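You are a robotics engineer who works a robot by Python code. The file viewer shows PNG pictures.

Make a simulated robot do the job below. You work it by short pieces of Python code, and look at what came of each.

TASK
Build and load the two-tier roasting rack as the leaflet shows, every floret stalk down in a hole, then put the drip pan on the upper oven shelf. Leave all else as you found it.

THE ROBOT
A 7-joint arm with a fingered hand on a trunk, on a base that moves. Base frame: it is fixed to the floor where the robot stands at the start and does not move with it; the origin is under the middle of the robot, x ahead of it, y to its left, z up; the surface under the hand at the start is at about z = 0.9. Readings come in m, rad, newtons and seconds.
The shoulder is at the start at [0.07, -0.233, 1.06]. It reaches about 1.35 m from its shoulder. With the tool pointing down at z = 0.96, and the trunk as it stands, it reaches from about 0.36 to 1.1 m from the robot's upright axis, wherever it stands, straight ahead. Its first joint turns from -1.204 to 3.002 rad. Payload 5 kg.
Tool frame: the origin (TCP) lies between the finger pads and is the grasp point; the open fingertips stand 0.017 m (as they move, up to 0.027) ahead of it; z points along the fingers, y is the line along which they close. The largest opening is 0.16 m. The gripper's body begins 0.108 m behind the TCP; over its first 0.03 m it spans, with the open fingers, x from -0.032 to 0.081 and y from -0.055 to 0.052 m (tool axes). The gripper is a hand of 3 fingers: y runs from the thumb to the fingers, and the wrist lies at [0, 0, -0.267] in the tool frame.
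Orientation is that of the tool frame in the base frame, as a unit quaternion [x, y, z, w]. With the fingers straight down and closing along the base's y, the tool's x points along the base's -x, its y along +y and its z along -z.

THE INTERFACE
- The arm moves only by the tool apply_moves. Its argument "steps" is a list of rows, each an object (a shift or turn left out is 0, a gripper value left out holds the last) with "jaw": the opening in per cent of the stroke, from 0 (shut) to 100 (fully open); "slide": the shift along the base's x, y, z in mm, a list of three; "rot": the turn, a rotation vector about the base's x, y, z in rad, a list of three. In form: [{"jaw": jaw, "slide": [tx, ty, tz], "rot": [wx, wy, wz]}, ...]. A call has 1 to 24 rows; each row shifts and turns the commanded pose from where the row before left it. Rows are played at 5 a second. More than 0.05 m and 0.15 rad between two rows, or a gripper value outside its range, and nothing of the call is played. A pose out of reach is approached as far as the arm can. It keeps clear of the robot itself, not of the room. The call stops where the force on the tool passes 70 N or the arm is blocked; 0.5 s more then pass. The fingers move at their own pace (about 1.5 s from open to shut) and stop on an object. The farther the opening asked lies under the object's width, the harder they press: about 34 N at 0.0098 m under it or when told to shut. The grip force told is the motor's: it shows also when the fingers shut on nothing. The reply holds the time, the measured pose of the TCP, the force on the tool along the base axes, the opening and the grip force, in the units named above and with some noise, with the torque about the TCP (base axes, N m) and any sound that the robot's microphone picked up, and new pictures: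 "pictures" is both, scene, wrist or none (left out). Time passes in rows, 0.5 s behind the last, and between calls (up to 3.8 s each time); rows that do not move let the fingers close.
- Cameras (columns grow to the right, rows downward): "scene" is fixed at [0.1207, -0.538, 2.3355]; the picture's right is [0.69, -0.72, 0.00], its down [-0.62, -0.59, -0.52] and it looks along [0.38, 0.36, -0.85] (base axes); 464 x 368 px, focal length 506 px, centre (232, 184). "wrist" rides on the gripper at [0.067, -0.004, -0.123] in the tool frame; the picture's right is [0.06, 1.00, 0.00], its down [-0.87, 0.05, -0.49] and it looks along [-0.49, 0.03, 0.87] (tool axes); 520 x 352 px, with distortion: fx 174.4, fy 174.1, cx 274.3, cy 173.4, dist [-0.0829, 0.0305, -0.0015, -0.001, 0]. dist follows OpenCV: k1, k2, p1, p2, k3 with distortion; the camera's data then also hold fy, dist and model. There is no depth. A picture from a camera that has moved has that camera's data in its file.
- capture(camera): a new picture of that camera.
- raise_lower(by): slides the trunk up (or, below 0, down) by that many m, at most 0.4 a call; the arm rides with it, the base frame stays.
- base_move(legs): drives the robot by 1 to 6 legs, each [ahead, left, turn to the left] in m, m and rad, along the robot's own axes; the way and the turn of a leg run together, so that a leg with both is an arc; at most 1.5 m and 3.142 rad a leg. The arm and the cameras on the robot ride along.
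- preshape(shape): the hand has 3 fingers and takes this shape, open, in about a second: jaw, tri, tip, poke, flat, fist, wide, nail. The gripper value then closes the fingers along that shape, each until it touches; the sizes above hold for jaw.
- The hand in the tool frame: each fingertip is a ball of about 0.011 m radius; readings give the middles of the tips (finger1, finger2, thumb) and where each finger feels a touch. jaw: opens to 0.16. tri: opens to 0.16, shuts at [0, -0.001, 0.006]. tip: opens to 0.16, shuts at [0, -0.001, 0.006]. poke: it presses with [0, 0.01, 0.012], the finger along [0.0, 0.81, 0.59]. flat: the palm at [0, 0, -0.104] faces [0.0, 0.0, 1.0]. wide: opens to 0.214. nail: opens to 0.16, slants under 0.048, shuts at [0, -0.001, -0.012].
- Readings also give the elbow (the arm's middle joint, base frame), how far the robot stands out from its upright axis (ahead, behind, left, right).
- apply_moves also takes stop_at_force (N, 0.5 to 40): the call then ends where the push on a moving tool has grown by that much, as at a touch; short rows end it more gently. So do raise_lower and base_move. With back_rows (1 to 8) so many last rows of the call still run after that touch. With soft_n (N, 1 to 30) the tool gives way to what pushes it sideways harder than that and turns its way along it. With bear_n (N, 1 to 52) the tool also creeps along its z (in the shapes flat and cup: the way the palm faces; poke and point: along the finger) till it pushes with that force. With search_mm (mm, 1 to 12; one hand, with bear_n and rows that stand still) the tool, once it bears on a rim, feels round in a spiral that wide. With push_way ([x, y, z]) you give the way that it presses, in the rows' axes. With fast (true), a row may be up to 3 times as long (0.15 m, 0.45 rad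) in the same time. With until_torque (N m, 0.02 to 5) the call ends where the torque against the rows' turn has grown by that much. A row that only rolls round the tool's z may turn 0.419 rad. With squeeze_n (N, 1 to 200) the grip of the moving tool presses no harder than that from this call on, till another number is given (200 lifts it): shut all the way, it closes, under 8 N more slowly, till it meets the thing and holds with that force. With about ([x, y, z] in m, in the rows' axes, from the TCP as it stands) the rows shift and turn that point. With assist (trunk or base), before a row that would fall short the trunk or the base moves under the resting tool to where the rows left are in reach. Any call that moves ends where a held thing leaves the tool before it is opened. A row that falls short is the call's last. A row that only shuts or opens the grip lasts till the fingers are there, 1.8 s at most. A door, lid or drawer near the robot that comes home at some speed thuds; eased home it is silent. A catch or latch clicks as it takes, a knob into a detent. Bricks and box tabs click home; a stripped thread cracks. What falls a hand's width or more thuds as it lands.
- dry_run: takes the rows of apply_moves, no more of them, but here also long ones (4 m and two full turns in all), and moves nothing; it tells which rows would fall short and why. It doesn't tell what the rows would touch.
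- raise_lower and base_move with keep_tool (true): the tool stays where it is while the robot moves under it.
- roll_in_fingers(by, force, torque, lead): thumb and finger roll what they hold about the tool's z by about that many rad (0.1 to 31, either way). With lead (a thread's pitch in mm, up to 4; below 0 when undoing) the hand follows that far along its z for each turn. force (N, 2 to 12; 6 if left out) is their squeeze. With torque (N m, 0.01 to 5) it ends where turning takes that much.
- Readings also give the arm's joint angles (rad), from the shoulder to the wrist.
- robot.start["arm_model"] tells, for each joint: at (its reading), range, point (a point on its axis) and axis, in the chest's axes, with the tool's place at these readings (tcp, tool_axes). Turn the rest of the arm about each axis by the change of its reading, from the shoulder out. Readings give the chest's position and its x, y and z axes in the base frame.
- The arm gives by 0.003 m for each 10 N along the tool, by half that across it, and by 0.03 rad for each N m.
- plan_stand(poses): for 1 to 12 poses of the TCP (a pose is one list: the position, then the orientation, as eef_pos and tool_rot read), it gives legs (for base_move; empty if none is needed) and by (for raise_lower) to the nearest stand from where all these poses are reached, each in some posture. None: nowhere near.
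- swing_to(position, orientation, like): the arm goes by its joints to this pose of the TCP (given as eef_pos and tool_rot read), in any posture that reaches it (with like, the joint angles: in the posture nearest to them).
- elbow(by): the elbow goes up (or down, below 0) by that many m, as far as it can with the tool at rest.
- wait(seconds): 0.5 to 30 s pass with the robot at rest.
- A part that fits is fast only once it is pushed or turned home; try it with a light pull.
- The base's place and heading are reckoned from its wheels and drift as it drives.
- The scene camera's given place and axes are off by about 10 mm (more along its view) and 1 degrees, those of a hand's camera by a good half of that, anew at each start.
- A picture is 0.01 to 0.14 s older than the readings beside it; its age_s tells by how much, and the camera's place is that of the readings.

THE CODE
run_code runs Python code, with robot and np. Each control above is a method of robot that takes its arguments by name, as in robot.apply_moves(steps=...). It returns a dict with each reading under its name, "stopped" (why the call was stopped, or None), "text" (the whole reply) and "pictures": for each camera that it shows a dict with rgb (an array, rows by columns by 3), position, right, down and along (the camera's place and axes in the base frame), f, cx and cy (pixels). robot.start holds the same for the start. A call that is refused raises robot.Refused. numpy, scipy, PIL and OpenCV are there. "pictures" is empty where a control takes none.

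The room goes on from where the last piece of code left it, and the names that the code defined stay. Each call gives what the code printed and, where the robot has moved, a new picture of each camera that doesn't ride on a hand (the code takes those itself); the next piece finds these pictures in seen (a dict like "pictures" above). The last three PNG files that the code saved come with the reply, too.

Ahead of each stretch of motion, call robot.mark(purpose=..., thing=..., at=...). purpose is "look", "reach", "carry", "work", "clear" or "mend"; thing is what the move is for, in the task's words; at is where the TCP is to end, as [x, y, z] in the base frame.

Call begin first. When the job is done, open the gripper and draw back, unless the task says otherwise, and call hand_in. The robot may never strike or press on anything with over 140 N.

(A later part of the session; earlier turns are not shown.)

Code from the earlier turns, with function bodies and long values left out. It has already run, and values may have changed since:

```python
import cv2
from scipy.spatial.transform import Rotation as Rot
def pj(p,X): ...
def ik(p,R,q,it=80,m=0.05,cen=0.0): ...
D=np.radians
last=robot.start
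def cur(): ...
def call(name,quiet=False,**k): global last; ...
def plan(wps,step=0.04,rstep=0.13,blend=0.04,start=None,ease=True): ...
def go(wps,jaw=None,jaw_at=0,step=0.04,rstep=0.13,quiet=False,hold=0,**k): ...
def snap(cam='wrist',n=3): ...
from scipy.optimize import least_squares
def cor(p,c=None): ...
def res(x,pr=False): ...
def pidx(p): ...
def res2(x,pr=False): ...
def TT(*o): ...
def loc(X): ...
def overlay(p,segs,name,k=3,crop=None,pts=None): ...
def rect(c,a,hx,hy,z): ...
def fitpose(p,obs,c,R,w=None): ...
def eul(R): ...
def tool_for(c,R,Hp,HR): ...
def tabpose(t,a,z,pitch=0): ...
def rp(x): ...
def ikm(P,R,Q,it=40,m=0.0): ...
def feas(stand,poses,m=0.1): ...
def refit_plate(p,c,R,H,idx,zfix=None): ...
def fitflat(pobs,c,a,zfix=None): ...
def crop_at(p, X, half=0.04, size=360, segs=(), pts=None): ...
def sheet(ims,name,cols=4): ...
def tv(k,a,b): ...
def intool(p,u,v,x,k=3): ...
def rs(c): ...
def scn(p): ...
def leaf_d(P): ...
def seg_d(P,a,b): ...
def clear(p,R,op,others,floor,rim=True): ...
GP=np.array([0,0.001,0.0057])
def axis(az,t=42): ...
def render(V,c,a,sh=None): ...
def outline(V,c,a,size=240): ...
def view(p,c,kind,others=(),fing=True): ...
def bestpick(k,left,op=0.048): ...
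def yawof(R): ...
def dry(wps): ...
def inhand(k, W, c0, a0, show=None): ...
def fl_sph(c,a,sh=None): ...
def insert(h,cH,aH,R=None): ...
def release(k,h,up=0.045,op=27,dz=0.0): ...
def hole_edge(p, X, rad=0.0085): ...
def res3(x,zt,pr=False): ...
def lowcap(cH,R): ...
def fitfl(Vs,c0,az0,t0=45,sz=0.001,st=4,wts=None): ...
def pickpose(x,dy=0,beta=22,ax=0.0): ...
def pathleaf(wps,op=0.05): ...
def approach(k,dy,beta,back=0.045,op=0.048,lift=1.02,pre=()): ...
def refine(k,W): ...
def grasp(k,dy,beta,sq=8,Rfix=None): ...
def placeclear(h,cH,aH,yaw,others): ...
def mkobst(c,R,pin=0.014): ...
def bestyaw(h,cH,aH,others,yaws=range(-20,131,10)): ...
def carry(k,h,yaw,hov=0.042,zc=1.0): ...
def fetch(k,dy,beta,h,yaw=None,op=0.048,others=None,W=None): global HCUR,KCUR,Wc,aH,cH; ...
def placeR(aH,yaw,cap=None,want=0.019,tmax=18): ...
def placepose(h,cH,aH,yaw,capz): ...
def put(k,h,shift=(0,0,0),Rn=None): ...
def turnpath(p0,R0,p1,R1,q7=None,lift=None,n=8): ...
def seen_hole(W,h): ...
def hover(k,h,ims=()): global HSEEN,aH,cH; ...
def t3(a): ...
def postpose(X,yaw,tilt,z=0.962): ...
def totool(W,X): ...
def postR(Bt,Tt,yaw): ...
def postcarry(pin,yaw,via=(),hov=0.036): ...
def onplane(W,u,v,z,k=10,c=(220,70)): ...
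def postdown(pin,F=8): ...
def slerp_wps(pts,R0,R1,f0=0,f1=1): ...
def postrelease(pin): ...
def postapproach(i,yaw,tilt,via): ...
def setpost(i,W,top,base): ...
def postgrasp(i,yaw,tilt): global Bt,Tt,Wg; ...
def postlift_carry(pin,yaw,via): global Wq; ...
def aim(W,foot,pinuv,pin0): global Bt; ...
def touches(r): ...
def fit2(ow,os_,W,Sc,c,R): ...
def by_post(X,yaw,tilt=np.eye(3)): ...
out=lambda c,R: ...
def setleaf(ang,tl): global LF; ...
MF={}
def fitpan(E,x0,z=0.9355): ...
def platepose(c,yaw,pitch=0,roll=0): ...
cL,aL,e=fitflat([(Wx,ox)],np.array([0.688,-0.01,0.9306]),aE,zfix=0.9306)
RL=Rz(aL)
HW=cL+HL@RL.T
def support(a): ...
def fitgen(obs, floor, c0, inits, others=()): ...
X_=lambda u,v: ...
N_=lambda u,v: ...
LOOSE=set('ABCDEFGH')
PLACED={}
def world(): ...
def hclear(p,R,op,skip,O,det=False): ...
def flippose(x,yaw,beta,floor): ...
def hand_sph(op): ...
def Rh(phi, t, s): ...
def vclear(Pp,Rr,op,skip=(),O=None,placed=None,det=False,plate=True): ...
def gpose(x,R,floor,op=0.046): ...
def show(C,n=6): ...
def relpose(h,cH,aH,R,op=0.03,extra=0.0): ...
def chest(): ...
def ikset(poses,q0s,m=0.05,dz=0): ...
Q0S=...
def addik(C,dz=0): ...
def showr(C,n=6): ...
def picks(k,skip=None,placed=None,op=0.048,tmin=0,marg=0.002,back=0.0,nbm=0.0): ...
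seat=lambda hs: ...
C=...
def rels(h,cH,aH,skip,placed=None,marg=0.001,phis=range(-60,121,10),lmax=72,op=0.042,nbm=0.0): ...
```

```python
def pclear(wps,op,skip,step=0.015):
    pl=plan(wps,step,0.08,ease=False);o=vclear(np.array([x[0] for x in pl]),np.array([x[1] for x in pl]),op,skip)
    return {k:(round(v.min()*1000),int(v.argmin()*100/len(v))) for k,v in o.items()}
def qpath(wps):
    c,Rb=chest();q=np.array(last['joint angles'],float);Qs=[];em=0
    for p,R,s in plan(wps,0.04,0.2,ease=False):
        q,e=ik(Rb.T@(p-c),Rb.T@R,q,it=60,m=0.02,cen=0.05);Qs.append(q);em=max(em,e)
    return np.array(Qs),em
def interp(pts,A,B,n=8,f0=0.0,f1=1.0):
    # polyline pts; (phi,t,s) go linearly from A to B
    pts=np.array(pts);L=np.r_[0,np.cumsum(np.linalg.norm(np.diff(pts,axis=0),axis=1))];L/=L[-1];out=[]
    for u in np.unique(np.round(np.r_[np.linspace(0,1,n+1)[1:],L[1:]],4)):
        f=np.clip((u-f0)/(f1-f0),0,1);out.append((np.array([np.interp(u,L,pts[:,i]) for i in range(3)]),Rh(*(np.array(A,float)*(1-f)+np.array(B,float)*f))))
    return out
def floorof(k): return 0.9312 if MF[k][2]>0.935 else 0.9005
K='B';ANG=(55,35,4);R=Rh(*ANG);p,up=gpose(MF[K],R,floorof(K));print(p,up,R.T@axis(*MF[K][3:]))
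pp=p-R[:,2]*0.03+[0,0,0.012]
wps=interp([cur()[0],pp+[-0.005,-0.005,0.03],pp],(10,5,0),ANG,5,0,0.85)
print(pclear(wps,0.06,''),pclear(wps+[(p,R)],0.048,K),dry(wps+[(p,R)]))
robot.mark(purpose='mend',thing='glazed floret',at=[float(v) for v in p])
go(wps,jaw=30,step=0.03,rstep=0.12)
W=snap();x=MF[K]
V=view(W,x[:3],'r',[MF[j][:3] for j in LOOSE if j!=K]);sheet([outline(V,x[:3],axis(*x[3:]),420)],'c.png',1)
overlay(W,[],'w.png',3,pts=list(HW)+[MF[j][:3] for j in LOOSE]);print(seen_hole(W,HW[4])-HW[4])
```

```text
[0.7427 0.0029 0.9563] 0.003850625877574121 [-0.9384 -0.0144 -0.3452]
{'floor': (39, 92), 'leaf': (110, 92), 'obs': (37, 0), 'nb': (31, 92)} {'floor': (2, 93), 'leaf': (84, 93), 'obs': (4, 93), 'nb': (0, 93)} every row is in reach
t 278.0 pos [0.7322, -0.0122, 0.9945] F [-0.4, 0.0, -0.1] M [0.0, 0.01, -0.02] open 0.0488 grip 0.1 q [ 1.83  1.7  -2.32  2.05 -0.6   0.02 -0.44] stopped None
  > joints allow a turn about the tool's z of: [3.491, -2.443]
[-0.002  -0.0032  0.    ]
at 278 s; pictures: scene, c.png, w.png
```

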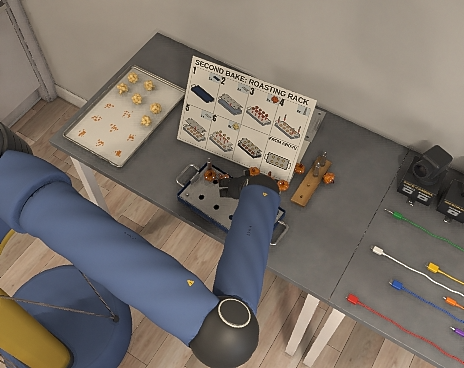

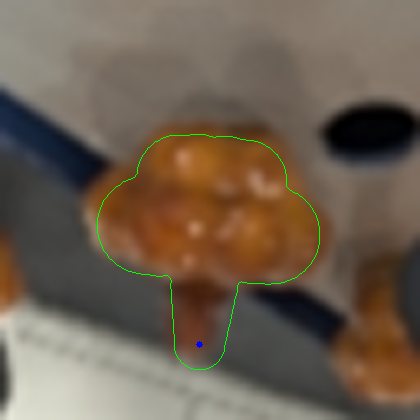

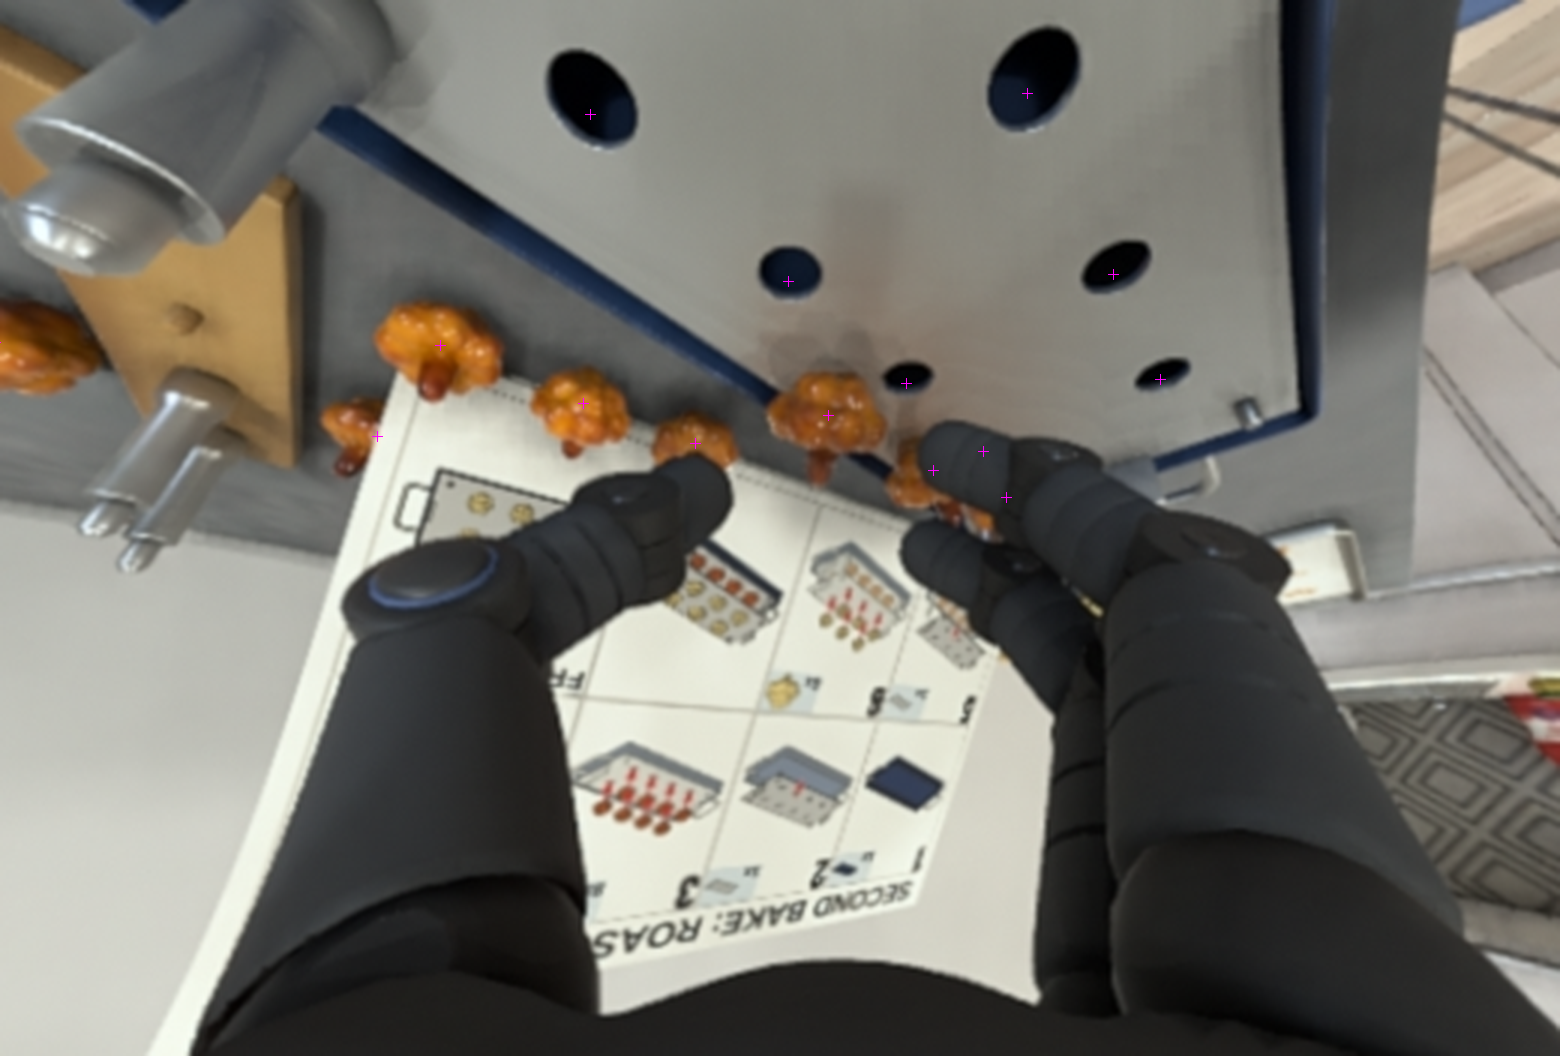

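```python
def holeuv(W,h):
    pc=cor(W);uv=pj(pc,h)[0];g=np.asarray(W['rgb'],float)[...,0]
    rad=0.009*W['f']/np.linalg.norm(h-pc['position']);r=int(rad*1.6+8);u0,v0=int(round(uv[0])),int(round(uv[1]))
    if not np.isfinite(uv).all() or min(u0,v0)<r or u0>519-r or v0>351-r:return None
    w=cv2.resize(g[v0-r:v0+r+1,u0-r:u0+r+1],None,fx=4,fy=4,interpolation=cv2.INTER_CUBIC);N=w.shape[0]
    m=N//2;q=max(10,N//6);lo=w[m-q:m+q,m-q:m+q].min();hi=np.percentile(w,75)
    n,lab,st,cen=cv2.connectedComponentsWithStats((w<lo+0.5*(hi-lo)).astype('uint8'))
    ring=pj(pc,h+0.009*np.c_[np.cos(np.arange(24)*np.pi/12),np.sin(np.arange(24)*np.pi/12),np.zeros(24)]);A=cv2.contourArea(ring.astype('float32'))*16
    mo=cv2.moments(ring.astype('float32'));off=np.array([mo['m10'],mo['m01']])/mo['m00']-uv
    c=[i for i in range(1,n) if st[i,0]>0 and st[i,1]>0 and st[i,0]+st[i,2]<N and st[i,1]+st[i,3]<N and 0.6*A<st[i,4]<1.6*A]
    if not c:return None
    return np.array([u0-r,v0-r])+(cen[c[0]]+.5)/4-.5-off
def plateoff(W,H=None,idx=None):
    H=HW if H is None else H;pc=cor(W);obs=[(i,holeuv(W,H[i])) for i in (idx or range(len(H)))];obs=[(i,u) for i,u in obs if u is not None]
    if not obs: print('no holes');return np.zeros(3)
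    f=least_squares(lambda d:np.r_[np.concatenate([(pj(pc,H[i]+d)[0]-u)/0.5 for i,u in obs]),d/[0.004,0.004,0.002]],np.zeros(3),x_scale=1e-3)
    print('holes',[i for i,u in obs],'offset mm',np.round(f.x*1000,1),'res px',np.round(np.abs(f.fun[:-3]).max()*0.5,1));return f.x
off=plateoff(W)
def fitflip(k,W,off):
    x=MF[k].copy();x[:3]+=off;V=view(W,x[:3],'r',[MF[j][:3] for j in LOOSE if j!=k]+list(PLACED.values()))
    def r(y): return np.r_[(V['w']*(render(V,y[:3],axis(*y[3:]))-V['m'])).ravel(),(y[:3]-x[:3])/np.array([.003,.003,.001])*4,(axis(*y[3:])-axis(*x[3:]))/0.1*3]
    y=least_squares(r,x,x_scale=[1e-3]*3+[5,5],max_nfev=20).x;print(k,x,'->',y);return y,outline(V,y[:3],axis(*y[3:]),360)
y,i0=fitflip(K,W,off)
def inhand2(k,W,c0,a0):
    V=view(W,W['tcp']+W['R']@c0,'r' if k[0]!='p' else 'p',[MF[j][:3] for j in LOOSE if j!=k]+list(PLACED.values()))
    def un(x): return x[:3],Rot.from_rotvec(x[3:]).as_matrix()@a0
    def r(x):
        c,a=un(x);return np.r_[(V['w']*(render(V,W['tcp']+W['R']@c,W['R']@a)-V['m'])).ravel(),(c-c0)/np.array([0.002,0.003,0.0012])*3,x[3:]/0.15*2]
    c,a=un(least_squares(r,np.r_[c0,0,0,0],x_scale=[1e-3]*3+[0.05]*3,max_nfev=25).x)
    print('in hand',c,a,'gamma %.0f'%np.degrees(np.arctan2(a[0],a[2])),'was',c0,a0);return c,a,outline(V,W['tcp']+W['R']@c,W['R']@a,360)
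def flipgrasp(k,y,ang,dz=0,sq=6):
    R=Rh(*ang);p,up=gpose(y,R,floorof(k)+dz)
    r=go([(p-R[:,2]*0.008+[0,0,0.004],R),(p,R)],step=0.014,quiet=True)
    e=p-cur()[0];print('err',e,'F',r['wrist_force'])
    if r['wrist_force'][2]>2.5: e[2]=max(e[2],0)+0.001
    rows=[{'slide':[float(v) for v in e*1000],'jaw':0}] if np.linalg.norm(e)>0.0012 else []
    r=call('apply_moves',steps=rows+[{'jaw':0}]*4,squeeze_n=sq);print(r['fingertips'])
    W=snap();return W,W['R'].T@(y[:3]-W['tcp']),W['R'].T@axis(*y[3:])
Wa,c0,a0=flipgrasp(K,y,ANG,off[2])
cH,aH,i1=inhand2(K,Wa,c0,a0);sheet([i0,i1],'c.png',2);overlay(Wa,[],'w.png',5,(170,50,380,230))
```

```text
holes [0, 2, 3, 4, 5, 7] offset mm [-1.4 -0.9 -1.5] res px 0.6
B [  0.7412   0.004    0.9439  47.     145.    ] -> [  0.7413   0.0038   0.944   41.4672 143.7287]
err [-0.0012 -0.0003  0.0005] F [-1.1, -1.1, 3.0]
t 281.0 pos [0.7411, 0.0025, 0.957] F [0.4, 1.5, 0.4] M [0.0, -0.01, -0.07] open 0.0329 grip 2.9 q [ 1.78  1.61 -2.41  2.   -0.44  0.02 -0.43] stopped None
  > mean force: [0.4, 0.37, 0.31]
  > touch: [-, [-0.0089, 0.0123, 0.0083], [0.0032, -0.0237, 0.0084]]
  > joints allow a turn about the tool's z of: [3.316, -2.443]
[[0.0143, 0.0282, 0.0062], [-0.015, 0.0185, 0.0073], [0.0, -0.0329, 0.0053]]
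in hand [ 0.0068 -0.0026  0.0108] [-0.9835 -0.1534 -0.096 ] gamma -96 was [0.0067 0.0001 0.0113] [-0.9438 -0.071  -0.3229]
at 281 s; pictures: scene, c.png, w.png
```

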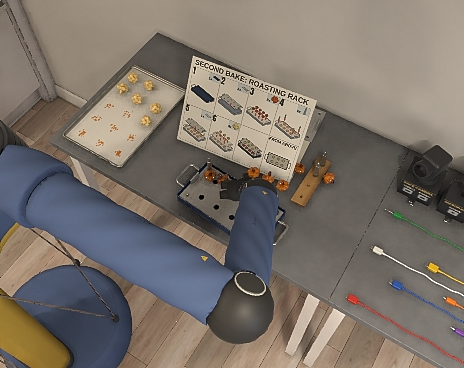

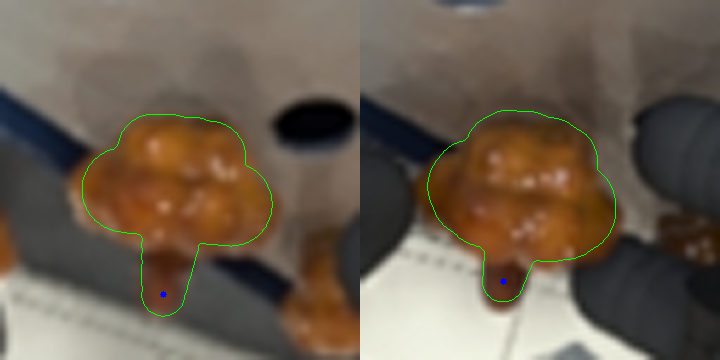

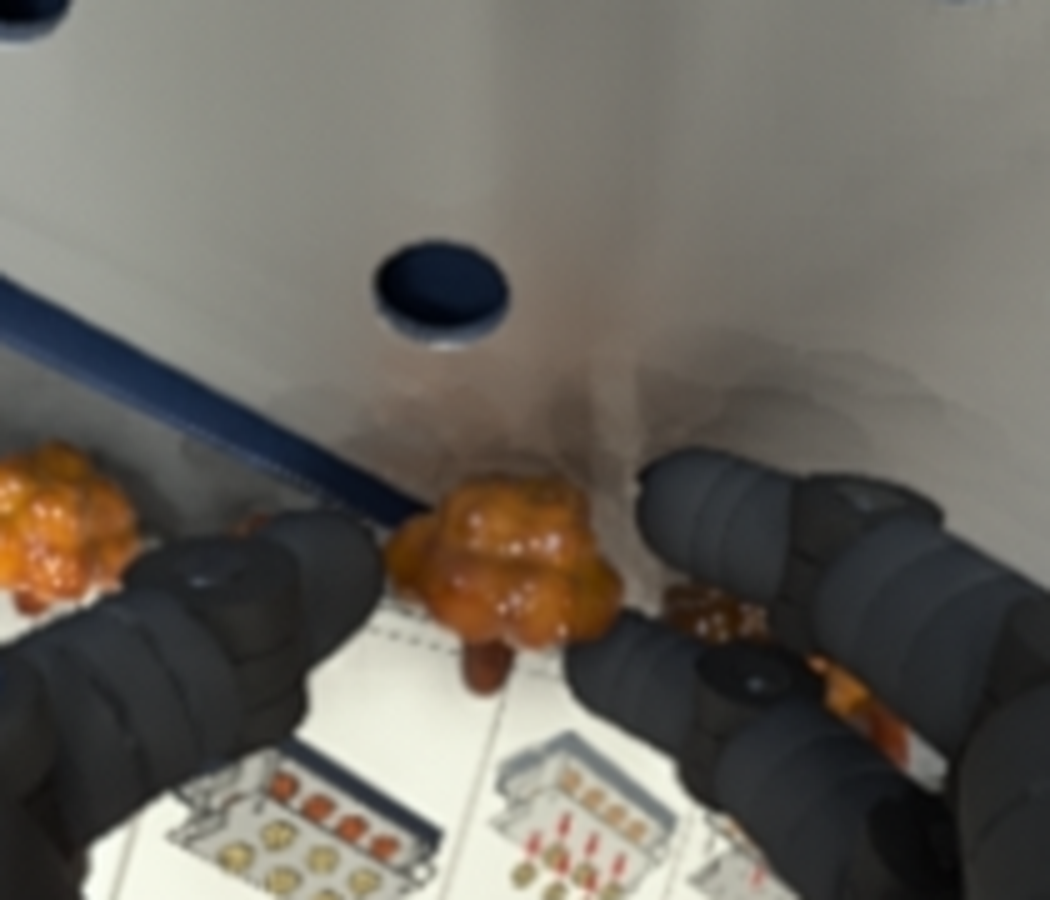

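```python
r=call('apply_moves',steps=[{'jaw':0,'slide':[0,0,1]},{'jaw':0,'slide':[0,0,1]},{'jaw':0},{'jaw':0}],squeeze_n=8);print(r['fingertips'])
Wa=snap();cH,aH,i1=inhand2(K,Wa,cH,aH);sheet([i0,i1],'c.png',2);overlay(Wa,[],'w.png',5,(170,50,380,230))
```

```text
t 282.0 pos [0.7412, 0.0019, 0.9569] F [-0.3, -0.5, 0.2] M [-0.02, -0.02, -0.02] open 0.0291 grip 5.5 q [ 1.78  1.61 -2.4   2.01 -0.44  0.02 -0.43] stopped None
  > mean force: [0.03, -0.21, 0.08]
  > touch: [[0.0113, 0.0133, 0.0066], [-0.008, 0.0116, 0.0071], [0.0029, -0.0191, 0.0059]]
  > joints allow a turn about the tool's z of: [3.316, -2.443]
[[0.015, 0.0208, 0.0054], [-0.0146, 0.0156, 0.0061], [-0.0009, -0.0294, 0.0043]]
in hand [ 0.0062 -0.0014  0.0103] [-0.9695 -0.2303 -0.0837] gamma -95 was [ 0.0068 -0.0026  0.0108] [-0.9835 -0.1534 -0.096 ]
at 282 s; pictures: scene, c.png, w.png
```

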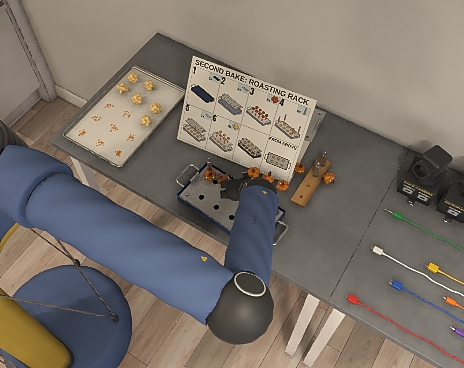

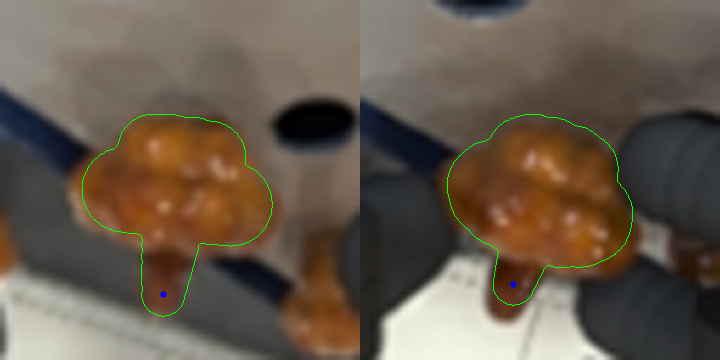

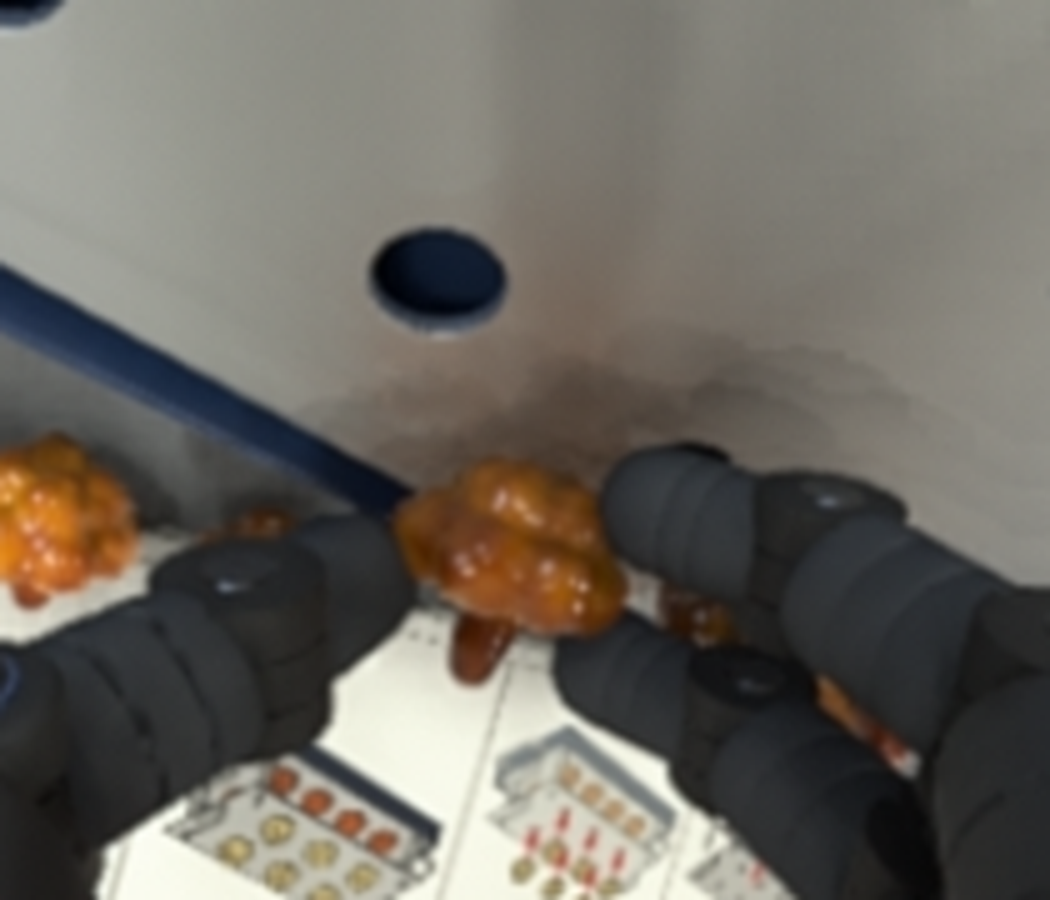

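```python
def inhand2(k,W,c0,a0,tip=None):
    V=view(W,W['tcp']+W['R']@c0,'r' if k[0]!='p' else 'p',[MF[j][:3] for j in LOOSE if j!=k]+list(PLACED.values()));c0=c0.copy();c0[2]=np.clip(c0[2],0.003,0.0075)
    def un(x): return x[:3],Rot.from_rotvec(x[3:]).as_matrix()@a0
    def r(x):
        c,a=un(x);o=[(V['w']*(render(V,W['tcp']+W['R']@c,W['R']@a)-V['m'])).ravel(),(c-c0)/np.array([0.003,0.003,0.001])*4,x[3:]/0.2*2]
        if tip is not None:o.append(8*(pj(cor(W),W['tcp']+W['R']@(c+0.024*a))[0]-tip))
        return np.concatenate(o)
    c,a=un(least_squares(r,np.r_[c0,0,0,0],x_scale=[1e-3]*3+[0.05]*3,max_nfev=25).x)
    print('in hand',c,a,'gamma %.0f'%np.degrees(np.arctan2(a[0],a[2])),'was',c0,a0);return c,a,outline(V,W['tcp']+W['R']@c,W['R']@a,360)
cH,aH,i1=inhand2(K,Wa,cH,aH,np.array([264.0,181.6]));sheet([i1],'c.png',1)
def relpose(h,cH,aH,R,op=0.03,extra=0.0):
    a=R@aH;lam=np.arccos(-a[2]);u=np.r_[a[:2],0];u/=np.linalg.norm(u)+1e-9
    off=max(0.019*np.sin(lam),(0.0118+0.0084*lam-(0.0108*np.cos(lam)-0.0035*np.sin(lam))) if lam>0.6 else 0)
    t=op/2+0.011;T=np.r_[[[0.015,t,0.006],[-0.015,t,0.006],[0,-t,0.006]],last['fingertips'] if last['grip_force']>2 else np.zeros((0,3))]
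    zf=0.0128-((T-cH)@R.T)[:,2].min()
    zs=0.0035*np.cos(lam)+0.0108*np.sin(lam)+0.0084+0.0005
    z=max(zf,zs)+extra;c=h-off*u+[0,0,z];return c-R@cH,np.degrees(lam),z
def rels(h,cH,aH,skip,placed=None,marg=0.002,phis=range(20,101,10),lmax=75,op=0.042,nbm=0.0):
    C=[]
    for phi in phis:
        for t in range(30,91,5):
            for s in (180,176,172,168,164,160):
                R=Rh(phi,t,s)
                if -(R@aH)[2]<np.cos(D(lmax)):continue
                for ex in (0,0.002,0.004):
                    p,lam,z=relpose(h,cH,aH,R,op,ex)
                    if z<0.032:C.append(dict(phi=phi,t=t,s=s,p=p,R=R,lam=lam,z=z))
    if not C:return []
    o=vclear(np.array([c['p'] for c in C]),np.array([c['R'] for c in C]),op,skip,placed=placed)
    m=np.min([o['floor']+0.0015,o['leaf'],o['obs'],o['nb']+nbm],0)
    for i,c in enumerate(C):c['m']=m[i];c['d']={q:round(o[q][i]*1000) for q in o}
    return [c for c in C if c['m']>marg]
Rl=addik(rels(HW[4],cH,aH,K));Rl=sorted(Rl,key=lambda c:c['lam']*0.5+c['z']*2000-min(c['d']['nb'],6)-0.5*min(c['d']['obs'],8));showr(Rl,10)
```

```text
in hand [ 0.0064 -0.0013  0.0073] [-0.9388 -0.2819 -0.1981] gamma -102 was [ 0.0062 -0.0014  0.0075] [-0.9695 -0.2303 -0.0837]
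   50 75 164 lam 26 z 27.4 {'floor': 2, 'leaf': 96, 'obs': 8, 'nb': 5} [ 1.24  1.44 -2.51  1.82  0.85  0.35  2.44]
   60 75 164 lam 26 z 27.4 {'floor': 2, 'leaf': 92, 'obs': 5, 'nb': 9} [ 1.3   1.43 -2.52  1.75  0.76  0.54  2.44]
   60 75 160 lam 27 z 28.4 {'floor': 1, 'leaf': 93, 'obs': 8, 'nb': 10} [ 1.3   1.44 -2.52  1.75  0.75  0.54  2.37]
   70 75 164 lam 26 z 27.4 {'floor': 2, 'leaf': 88, 'obs': 4, 'nb': 14} [ 1.28  1.42 -2.44  1.67  0.66  0.73  2.42]
   70 75 160 lam 27 z 28.4 {'floor': 1, 'leaf': 90, 'obs': 7, 'nb': 15} [ 1.31  1.42 -2.48  1.67  0.67  0.73  2.35]
   50 75 160 lam 27 z 28.4 {'floor': 1, 'leaf': 97, 'obs': 10, 'nb': 5} [ 1.24  1.45 -2.51  1.83  0.84  0.35  2.37]
   60 70 164 lam 31 z 26.9 {'floor': 2, 'leaf': 91, 'obs': 5, 'nb': 9} [ 1.39  1.49 -2.51  1.8   0.55  0.51  2.37]
   60 70 160 lam 32 z 27.8 {'floor': 1, 'leaf': 93, 'obs': 8, 'nb': 10} [ 1.39  1.5  -2.51  1.81  0.55  0.51  2.3 ]
   50 70 164 lam 31 z 26.9 {'floor': 2, 'leaf': 96, 'obs': 8, 'nb': 4} [ 1.33  1.5  -2.51  1.88  0.66  0.31  2.39]
   70 70 164 lam 31 z 26.9 {'floor': 2, 'leaf': 88, 'obs': 3, 'nb': 14} [ 1.41  1.46 -2.49  1.73  0.45  0.69  2.32]
at 282 s; pictures: c.png
```

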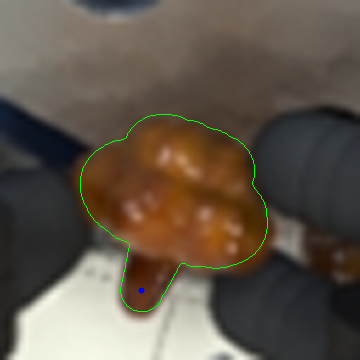

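```python
def flipcarry(k,h,A,B,top=1.03,hov=0.018,via=None,f0=0.12,f1=0.85):
    R=Rh(*B);p,lam,z=relpose(h,cH,aH,R,0.042);p0,R0=cur()
    via=via or [np.r_[p0[:2]*0.7+p[:2]*0.3,top],np.r_[p0[:2]*0.3+p[:2]*0.7,top]]
    wps=[(p0+[0,0,0.018]-R0[:,2]*0.004,R0)]+interp([p0+[0,0,0.018]-R0[:,2]*0.004]+via+[p+[0,0,hov]],A,B,12,f0,f1)
    pc=pclear(wps[:],0.03,k);Qs,em=qpath(wps);t=dry(wps);print(pc,'ik',round(em,4),np.round(Qs[-1],2),'lam',round(lam),t)
    return wps,p
B_=(60,75,162)
wps,pr=flipcarry(K,HW[4],ANG,B_,1.025,f0=0.05,f1=0.8)
print(len(plan(wps,0.04,0.145)))
```

```text
{'floor': (2, 0), 'leaf': (90, 0), 'obs': (5, 0), 'nb': (6, 0)} ik 0.0 [ 0.27  1.52 -1.35  1.79  0.54  0.58  2.32] lam 26 every row is in reach
24
at 282 s; pictures: scene
```

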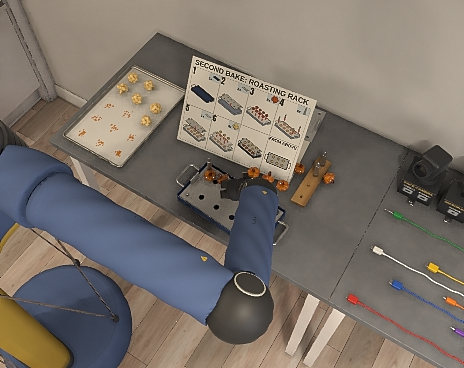

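```python
def pclear(wps,op,skip,step=0.015,a=0.0):
    pl=plan(wps,step,0.08,ease=False);pl=pl[int(a*len(pl)):];o=vclear(np.array([x[0] for x in pl]),np.array([x[1] for x in pl]),op,skip)
    return {k:(round(v.min()*1000),int(v.argmin()*100/len(v))) for k,v in o.items()}
pc=pclear(wps,0.03,K,a=0.08);print(pc)
assert min(v[0] for v in pc.values())>8
robot.mark(purpose='mend',thing='glazed floret',at=[float(v) for v in pr])
go(wps,step=0.04,rstep=0.145)
Wc=snap();off=plateoff(Wc);cH,aH,i2=inhand2(K,Wc,cH,aH);sheet([i2],'c.png',1)
overlay(Wc,[[HW[4],HW[4]+[0,0,0.04]]],'w.png',3,pts=list(HW)+[Wc['tcp']+Wc['R']@(cH+0.023*aH)])
print(last['text'])
```

```text
{'floor': (21, 97), 'leaf': (104, 97), 'obs': (23, 97), 'nb': (11, 97)}
t 287.8 pos [0.722, 0.0194, 0.9729] F [-0.3, 0.4, -1.6] M [0.01, 0.01, -0.04] open 0.0265 grip 6.0 q [ 1.28  1.52 -2.4   1.81  0.63  0.56  2.36] stopped None
  > touch: [[0.0115, 0.0124, 0.0067], [-0.0082, 0.0098, 0.007], [0.0032, -0.0192, 0.0059]]
  > joints allow a turn about the tool's z of: [0.524, -5.411]
holes [2, 4, 7] offset mm [-0.4 -1.5 -0.5] res px 0.4
in hand [ 0.007  -0.0002  0.0073] [-0.9198 -0.3404 -0.1949] gamma -102 was [ 0.0064 -0.0013  0.0073] [-0.9388 -0.2819 -0.1981]
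time_s: 287.8
eef_pos: [0.722, 0.0194, 0.9729]
tool_rot: [0.616, 0.497, 0.571, -0.218]
wrist_force: [-0.3, 0.4, -1.6]
moment: [0.01, 0.01, -0.04]
opening: 0.0265
grip_force: 6.0
shape: tip
fingertips: [[0.015, 0.0208, 0.0054], [-0.0151, 0.0148, 0.0059], [-0.0002, -0.0276, 0.0056]]
touch: [[0.0115, 0.0124, 0.0067], [-0.0082, 0.0098, 0.007], [0.0032, -0.0192, 0.0059]]
joint angles: [1.278, 1.522, -2.396, 1.813, 0.628, 0.562, 2.358]
elbow: [0.3527, -0.3531, 1.4627]
joints allow a turn about the tool's z of: [0.524, -5.411]
trunk travel left (down, up): [-0.906, 0.034]
robot x, y, heading: [0.0781, 0.403, 0.209]
stands out: [0.586, 0.28, 0.28, 0.879]
chest position: [0.0854, 0.3929, 1.5062]
chest axes: [[0.9786, 0.2058, -0.0018], [-0.2058, 0.9786, 0.0065], [0.0031, -0.006, 1.0]]
at 288 s; pictures: scene, c.png, w.png
```

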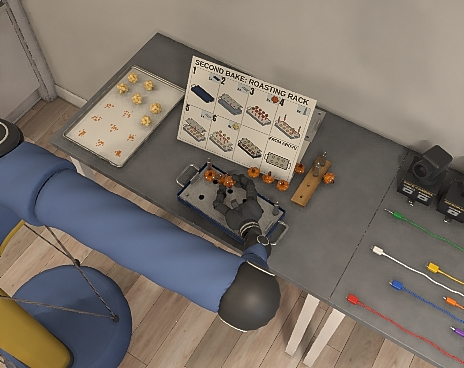

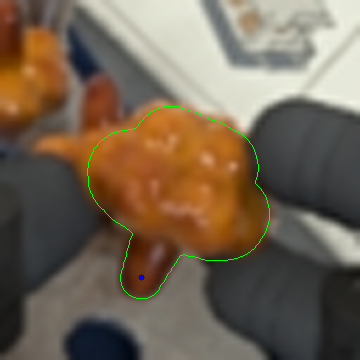

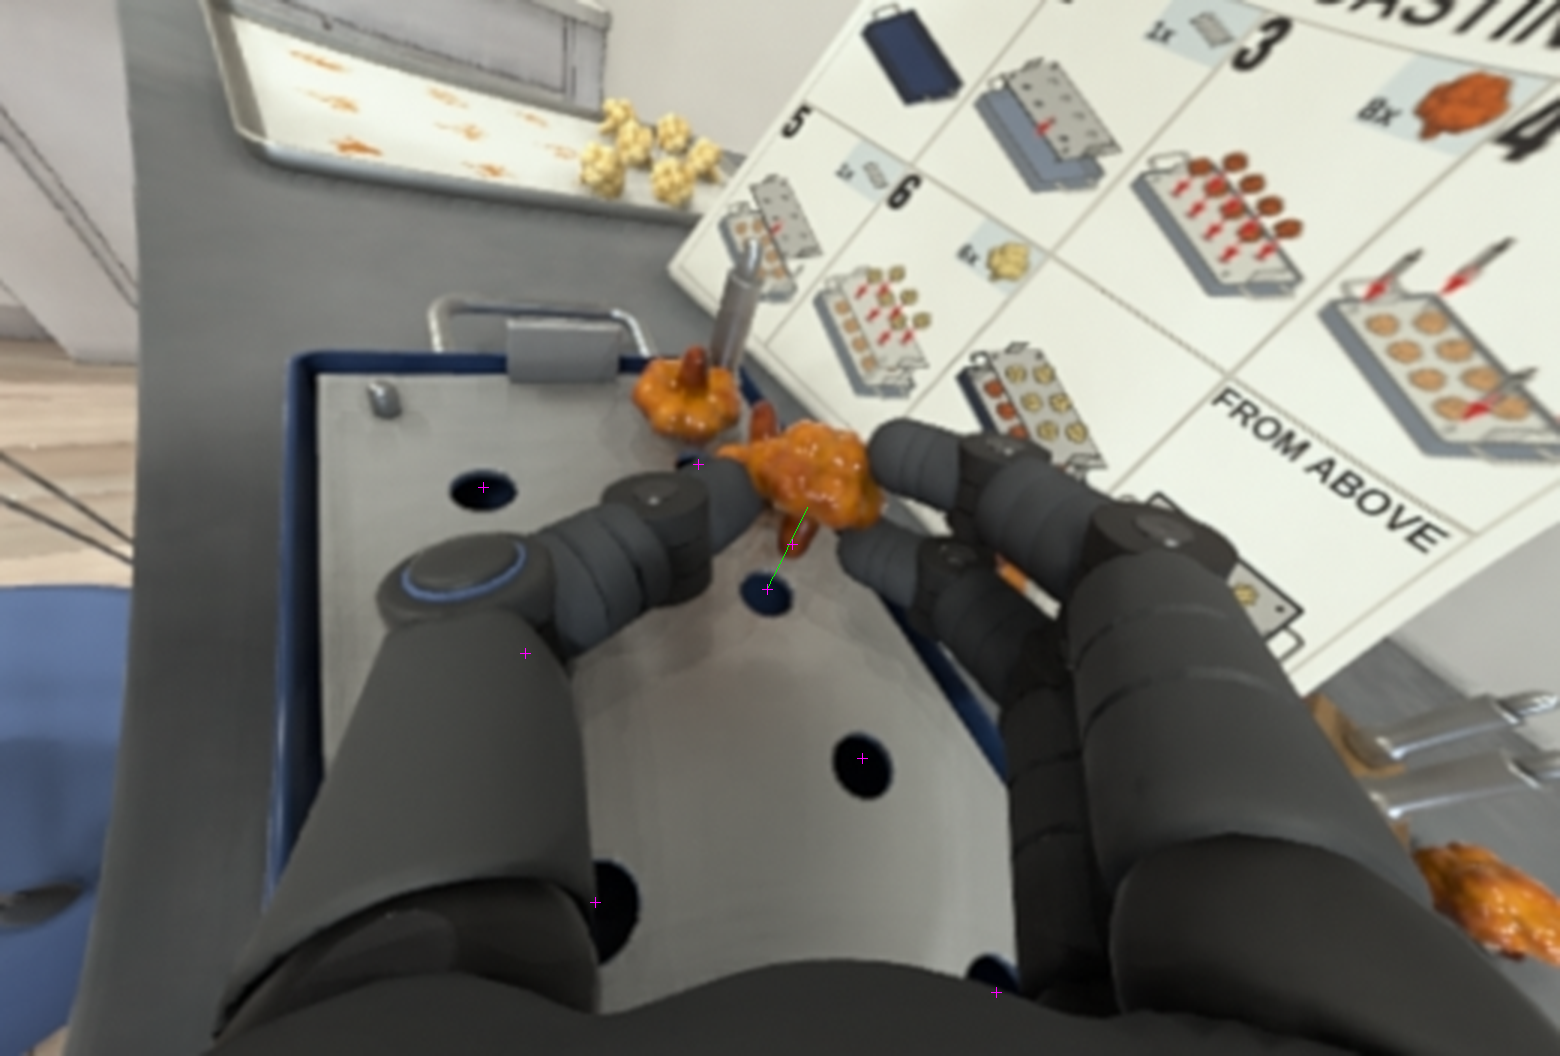

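```python
def flipdown(h,extra=-0.001):
    p0,R=cur();p,lam,z=relpose(h,cH,aH,R,0.04,extra)
    r=go([(p+[0,0,0.008],R),(p,R)],step=0.006,stop_at_force=4,quiet=True)
    print('lam %.0f z %.1f'%(lam,z*1000),'left',cur()[0]-p,r['wrist_force'],r['stopped'])
    W=snap();return W,overlay(W,[[h,h+[0,0,0.03]]],None,5,(215,110,335,230),pts=[h,W['tcp']+W['R']@(cH+0.023*aH)])
W,im=flipdown(HW[4]+off);sheet([im],'p.png',1)
```

```text
lam 26 z 27.3 left [0.0008 0.0002 0.0014] [-1.2, -0.6, -0.4] None
at 289 s; pictures: scene, p.png
```

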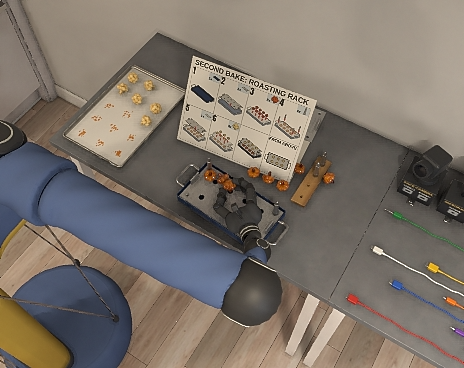

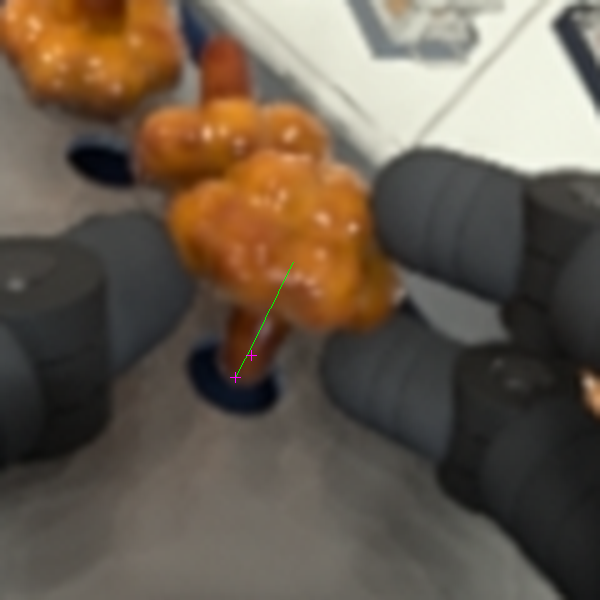

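```python
def flipopen(sl=(0,0,0),op=27):
    p,R=cur();robot.mark(purpose='clear',thing='glazed floret',at=[float(v) for v in p+[0,0,0.05]])
    rows=([{'slide':[float(v) for v in sl]}] if np.any(sl) else [])+[{'jaw':21},{'jaw':op},{'jaw':op},{'jaw':op}]
    r=call('apply_moves',steps=rows);print(r['fingertips'])
    W=snap();return W,overlay(W,[],None,5,(215,110,335,230))
W,im2=flipopen((-0.8,-1.2,-1.5));sheet([im,im2],'p.png',2)
```

```text
t 291.1 pos [0.7202, 0.0174, 0.9526] F [0.7, -1.0, 4.2] M [0.08, 0.12, -0.01] open 0.0494 grip 0.1 q [ 1.13  1.49 -2.28  1.78  0.68  0.56  2.37] stopped None
  > mean force: [0.86, -0.26, 2.74]
  > touch: [-, -, [-0.0085, -0.0426, 0.0107]]
  > joints allow a turn about the tool's z of: [0.524, -5.411]
[[0.0143, 0.0306, 0.0055], [-0.0147, 0.0323, 0.0068], [0.0001, -0.038, 0.0039]]
at 291 s; pictures: scene, p.png
```

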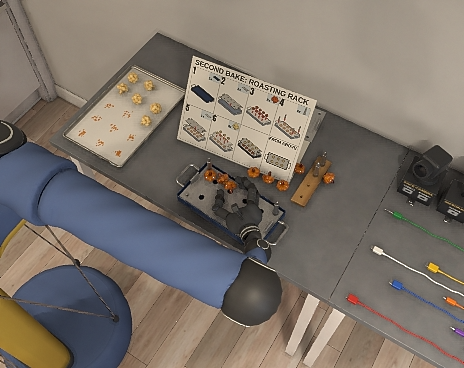

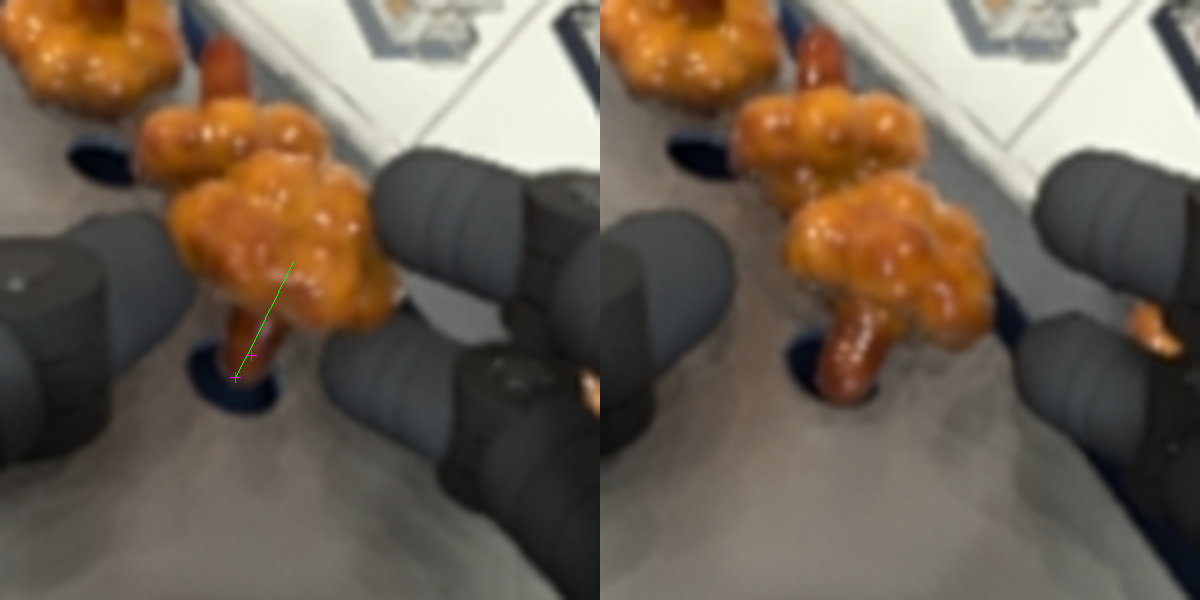

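```python
def fitnat(W,c0,az0,floor,tip=None,k=None,t0=48,S=None):
    oth=[MF[j][:3] for j in LOOSE if j!=k]+list(PLACED.values());V=view(W,c0,'r',oth)
    def r(x):
        a=axis(x[3],x[4]);o=[(V['w']*(render(V,x[:3],a)-V['m'])).ravel(),[(x[2]-floor-0.019)/0.001*4,(x[4]-t0)/6*3]]
        if tip is not None:o.append(8*(pj(cor(W),x[:3]+0.024*a)[0]-tip))
        return np.concatenate(o)
    x=least_squares(r,np.r_[c0,az0,t0],x_scale=[1e-3]*3+[5,5],max_nfev=25).x;print('fit',x,'tip',x[:3]+0.023*axis(*x[3:]))
    return x,outline(V,x[:3],axis(*x[3:]),400)
off=plateoff(W)
x,i3=fitnat(W,HW[4]+[0.006,0.008,0.019],-120,0.9306+off[2],np.array([215+245/5-.4,110+378/5-.4]),K);sheet([i3],'c.png',1)
print(HW[4]+off, totool(W,x[:3]), W['R'].T@axis(*x[3:]))
p,R=cur();print(p+np.array(last['fingertips'])@R.T)
```

```text
holes [2, 6, 7] offset mm [-0.9  0.3  0.4] res px 1.4
fit [   0.7289    0.0302    0.95   -130.311    49.9208] tip [0.7175 0.0168 0.9352]
[0.7183 0.0222 0.931 ] [0.001  0.0014 0.0156] [-0.7316 -0.3756 -0.569 ]
[[0.7472 0.0145 0.9735]
 [0.7534 0.0044 0.9469]
 [0.6894 0.0364 0.9404]]
at 291 s; pictures: c.png
```

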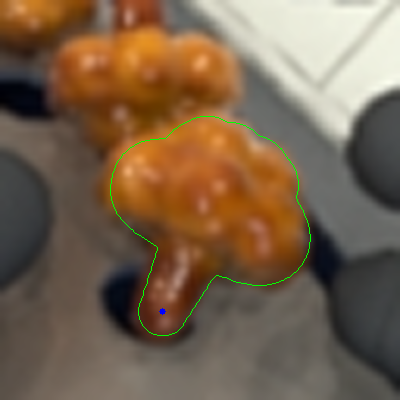

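```python
def relpose(h,cH,aH,R,op=0.03,extra=0.0,fw=0.0015):
    a=R@aH;lam=np.arccos(-a[2]);u=np.r_[a[:2],0];u/=np.linalg.norm(u)+1e-9
    off=0.023*np.sin(lam)+fw
    t=op/2+0.011;T=np.r_[[[0.015,t,0.006],[-0.015,t,0.006],[0,-t,0.006]],last['fingertips'] if last['grip_force']>2 else np.zeros((0,3))]
    zf=0.0128-((T-cH)@R.T)[:,2].min()
    zs=0.0035*np.cos(lam)+0.0108*np.sin(lam)+0.0084+0.0005
    z=max(zf,zs)+extra;c=h-off*u+[0,0,z];return c-R@cH,np.degrees(lam),z
H4=HW[4]+np.array([-0.0006,-0.0006,0])
p,R=cur();d=R[:,2].copy();d[2]=0;d=d/np.linalg.norm(d)*0.008+[0,0,0.0012]
robot.mark(purpose='mend',thing='glazed floret',at=[float(v) for v in p+d])
r=call('apply_moves',steps=[{'slide':[float(v) for v in d*500+[0,0,0.5]],'jaw':25},{'slide':[float(v) for v in d*500-[0,0,0.5]],'jaw':25}]+[{'jaw':0}]*5,squeeze_n=8);print(r['fingertips'])
W=snap();cH,aH,i1=inhand2(K,W,totool(W,x[:3]),W['R'].T@axis(*x[3:]));sheet([cv2.resize(i1,(600,600)),overlay(W,[],None,5,(215,110,335,230),pts=[H4])],'p.png',2)
print(W['tcp']+W['R']@(cH+0.023*aH)-H4)
```

```text
t 293.6 pos [0.7251, 0.0236, 0.9517] F [-0.7, -0.1, 0.8] M [0.01, 0.0, -0.01] open 0.0289 grip 4.9 q [ 1.    1.49 -2.13  1.78  0.65  0.56  2.36] stopped None
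  > mean force: [0.17, -0.13, 0.19]
  > touch: [[0.0077, 0.0081, 0.0079], [-0.0128, 0.0167, 0.0083], [0.001, -0.0193, 0.0085]]
  > joints allow a turn about the tool's z of: [0.524, -5.411]
[[0.0151, 0.014, 0.0063], [-0.0154, 0.0261, 0.0061], [0.0, -0.0285, 0.0043]]
in hand [-0.0016 -0.0002  0.0073] [-0.6996 -0.3637 -0.6151] gamma -131 was [0.0003 0.0001 0.0075] [-0.7321 -0.379  -0.566 ]
[-0.0016 -0.0064  0.004 ]
at 294 s; pictures: scene, p.png
```

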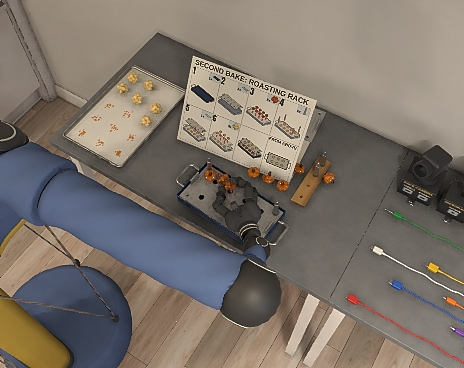

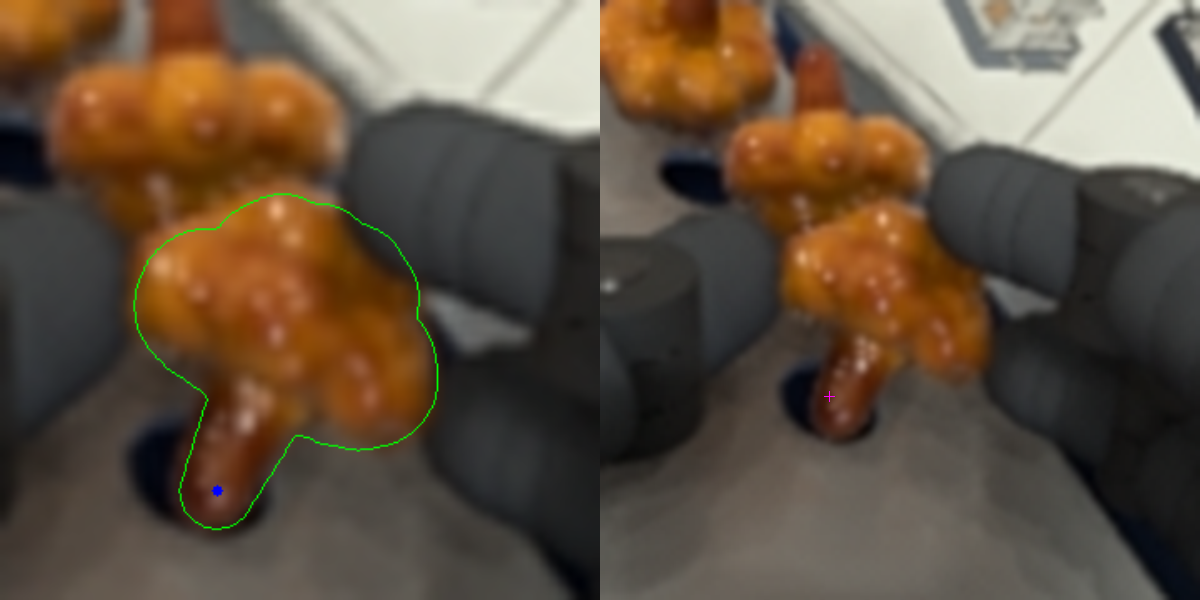

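```python
r=call('apply_moves',steps=[{'slide':[1,3,1.2]},{'slide':[1.2,3.8,0]},{'slide':[0,0,-0.8]}])
W=snap();cH,aH,i1=inhand2(K,W,cH,aH);sheet([cv2.resize(i1,(600,600)),overlay(W,[],None,5,(215,110,335,230),pts=[H4])],'p.png',2)
print(W['tcp']+W['R']@(cH+0.023*aH)-H4)
```

```text
t 294.4 pos [0.7265, 0.0308, 0.9529] F [-0.3, -0.1, 0.0] M [-0.01, 0.03, 0.0] open 0.0279 grip 5.3 q [ 1.    1.48 -2.13  1.79  0.64  0.55  2.35] stopped None
  > touch: [[0.0077, 0.0083, 0.008], [-0.0138, 0.0164, 0.0066], [0.0016, -0.0201, 0.0076]]
  > joints allow a turn about the tool's z of: [0.524, -5.411]
in hand [-0.0021  0.0007  0.0072] [-0.6703 -0.3859 -0.6339] gamma -133 was [-0.0016 -0.0002  0.0073] [-0.6996 -0.3637 -0.6151]
[-0.0002  0.0003  0.0056]
at 294 s; pictures: scene, p.png
```

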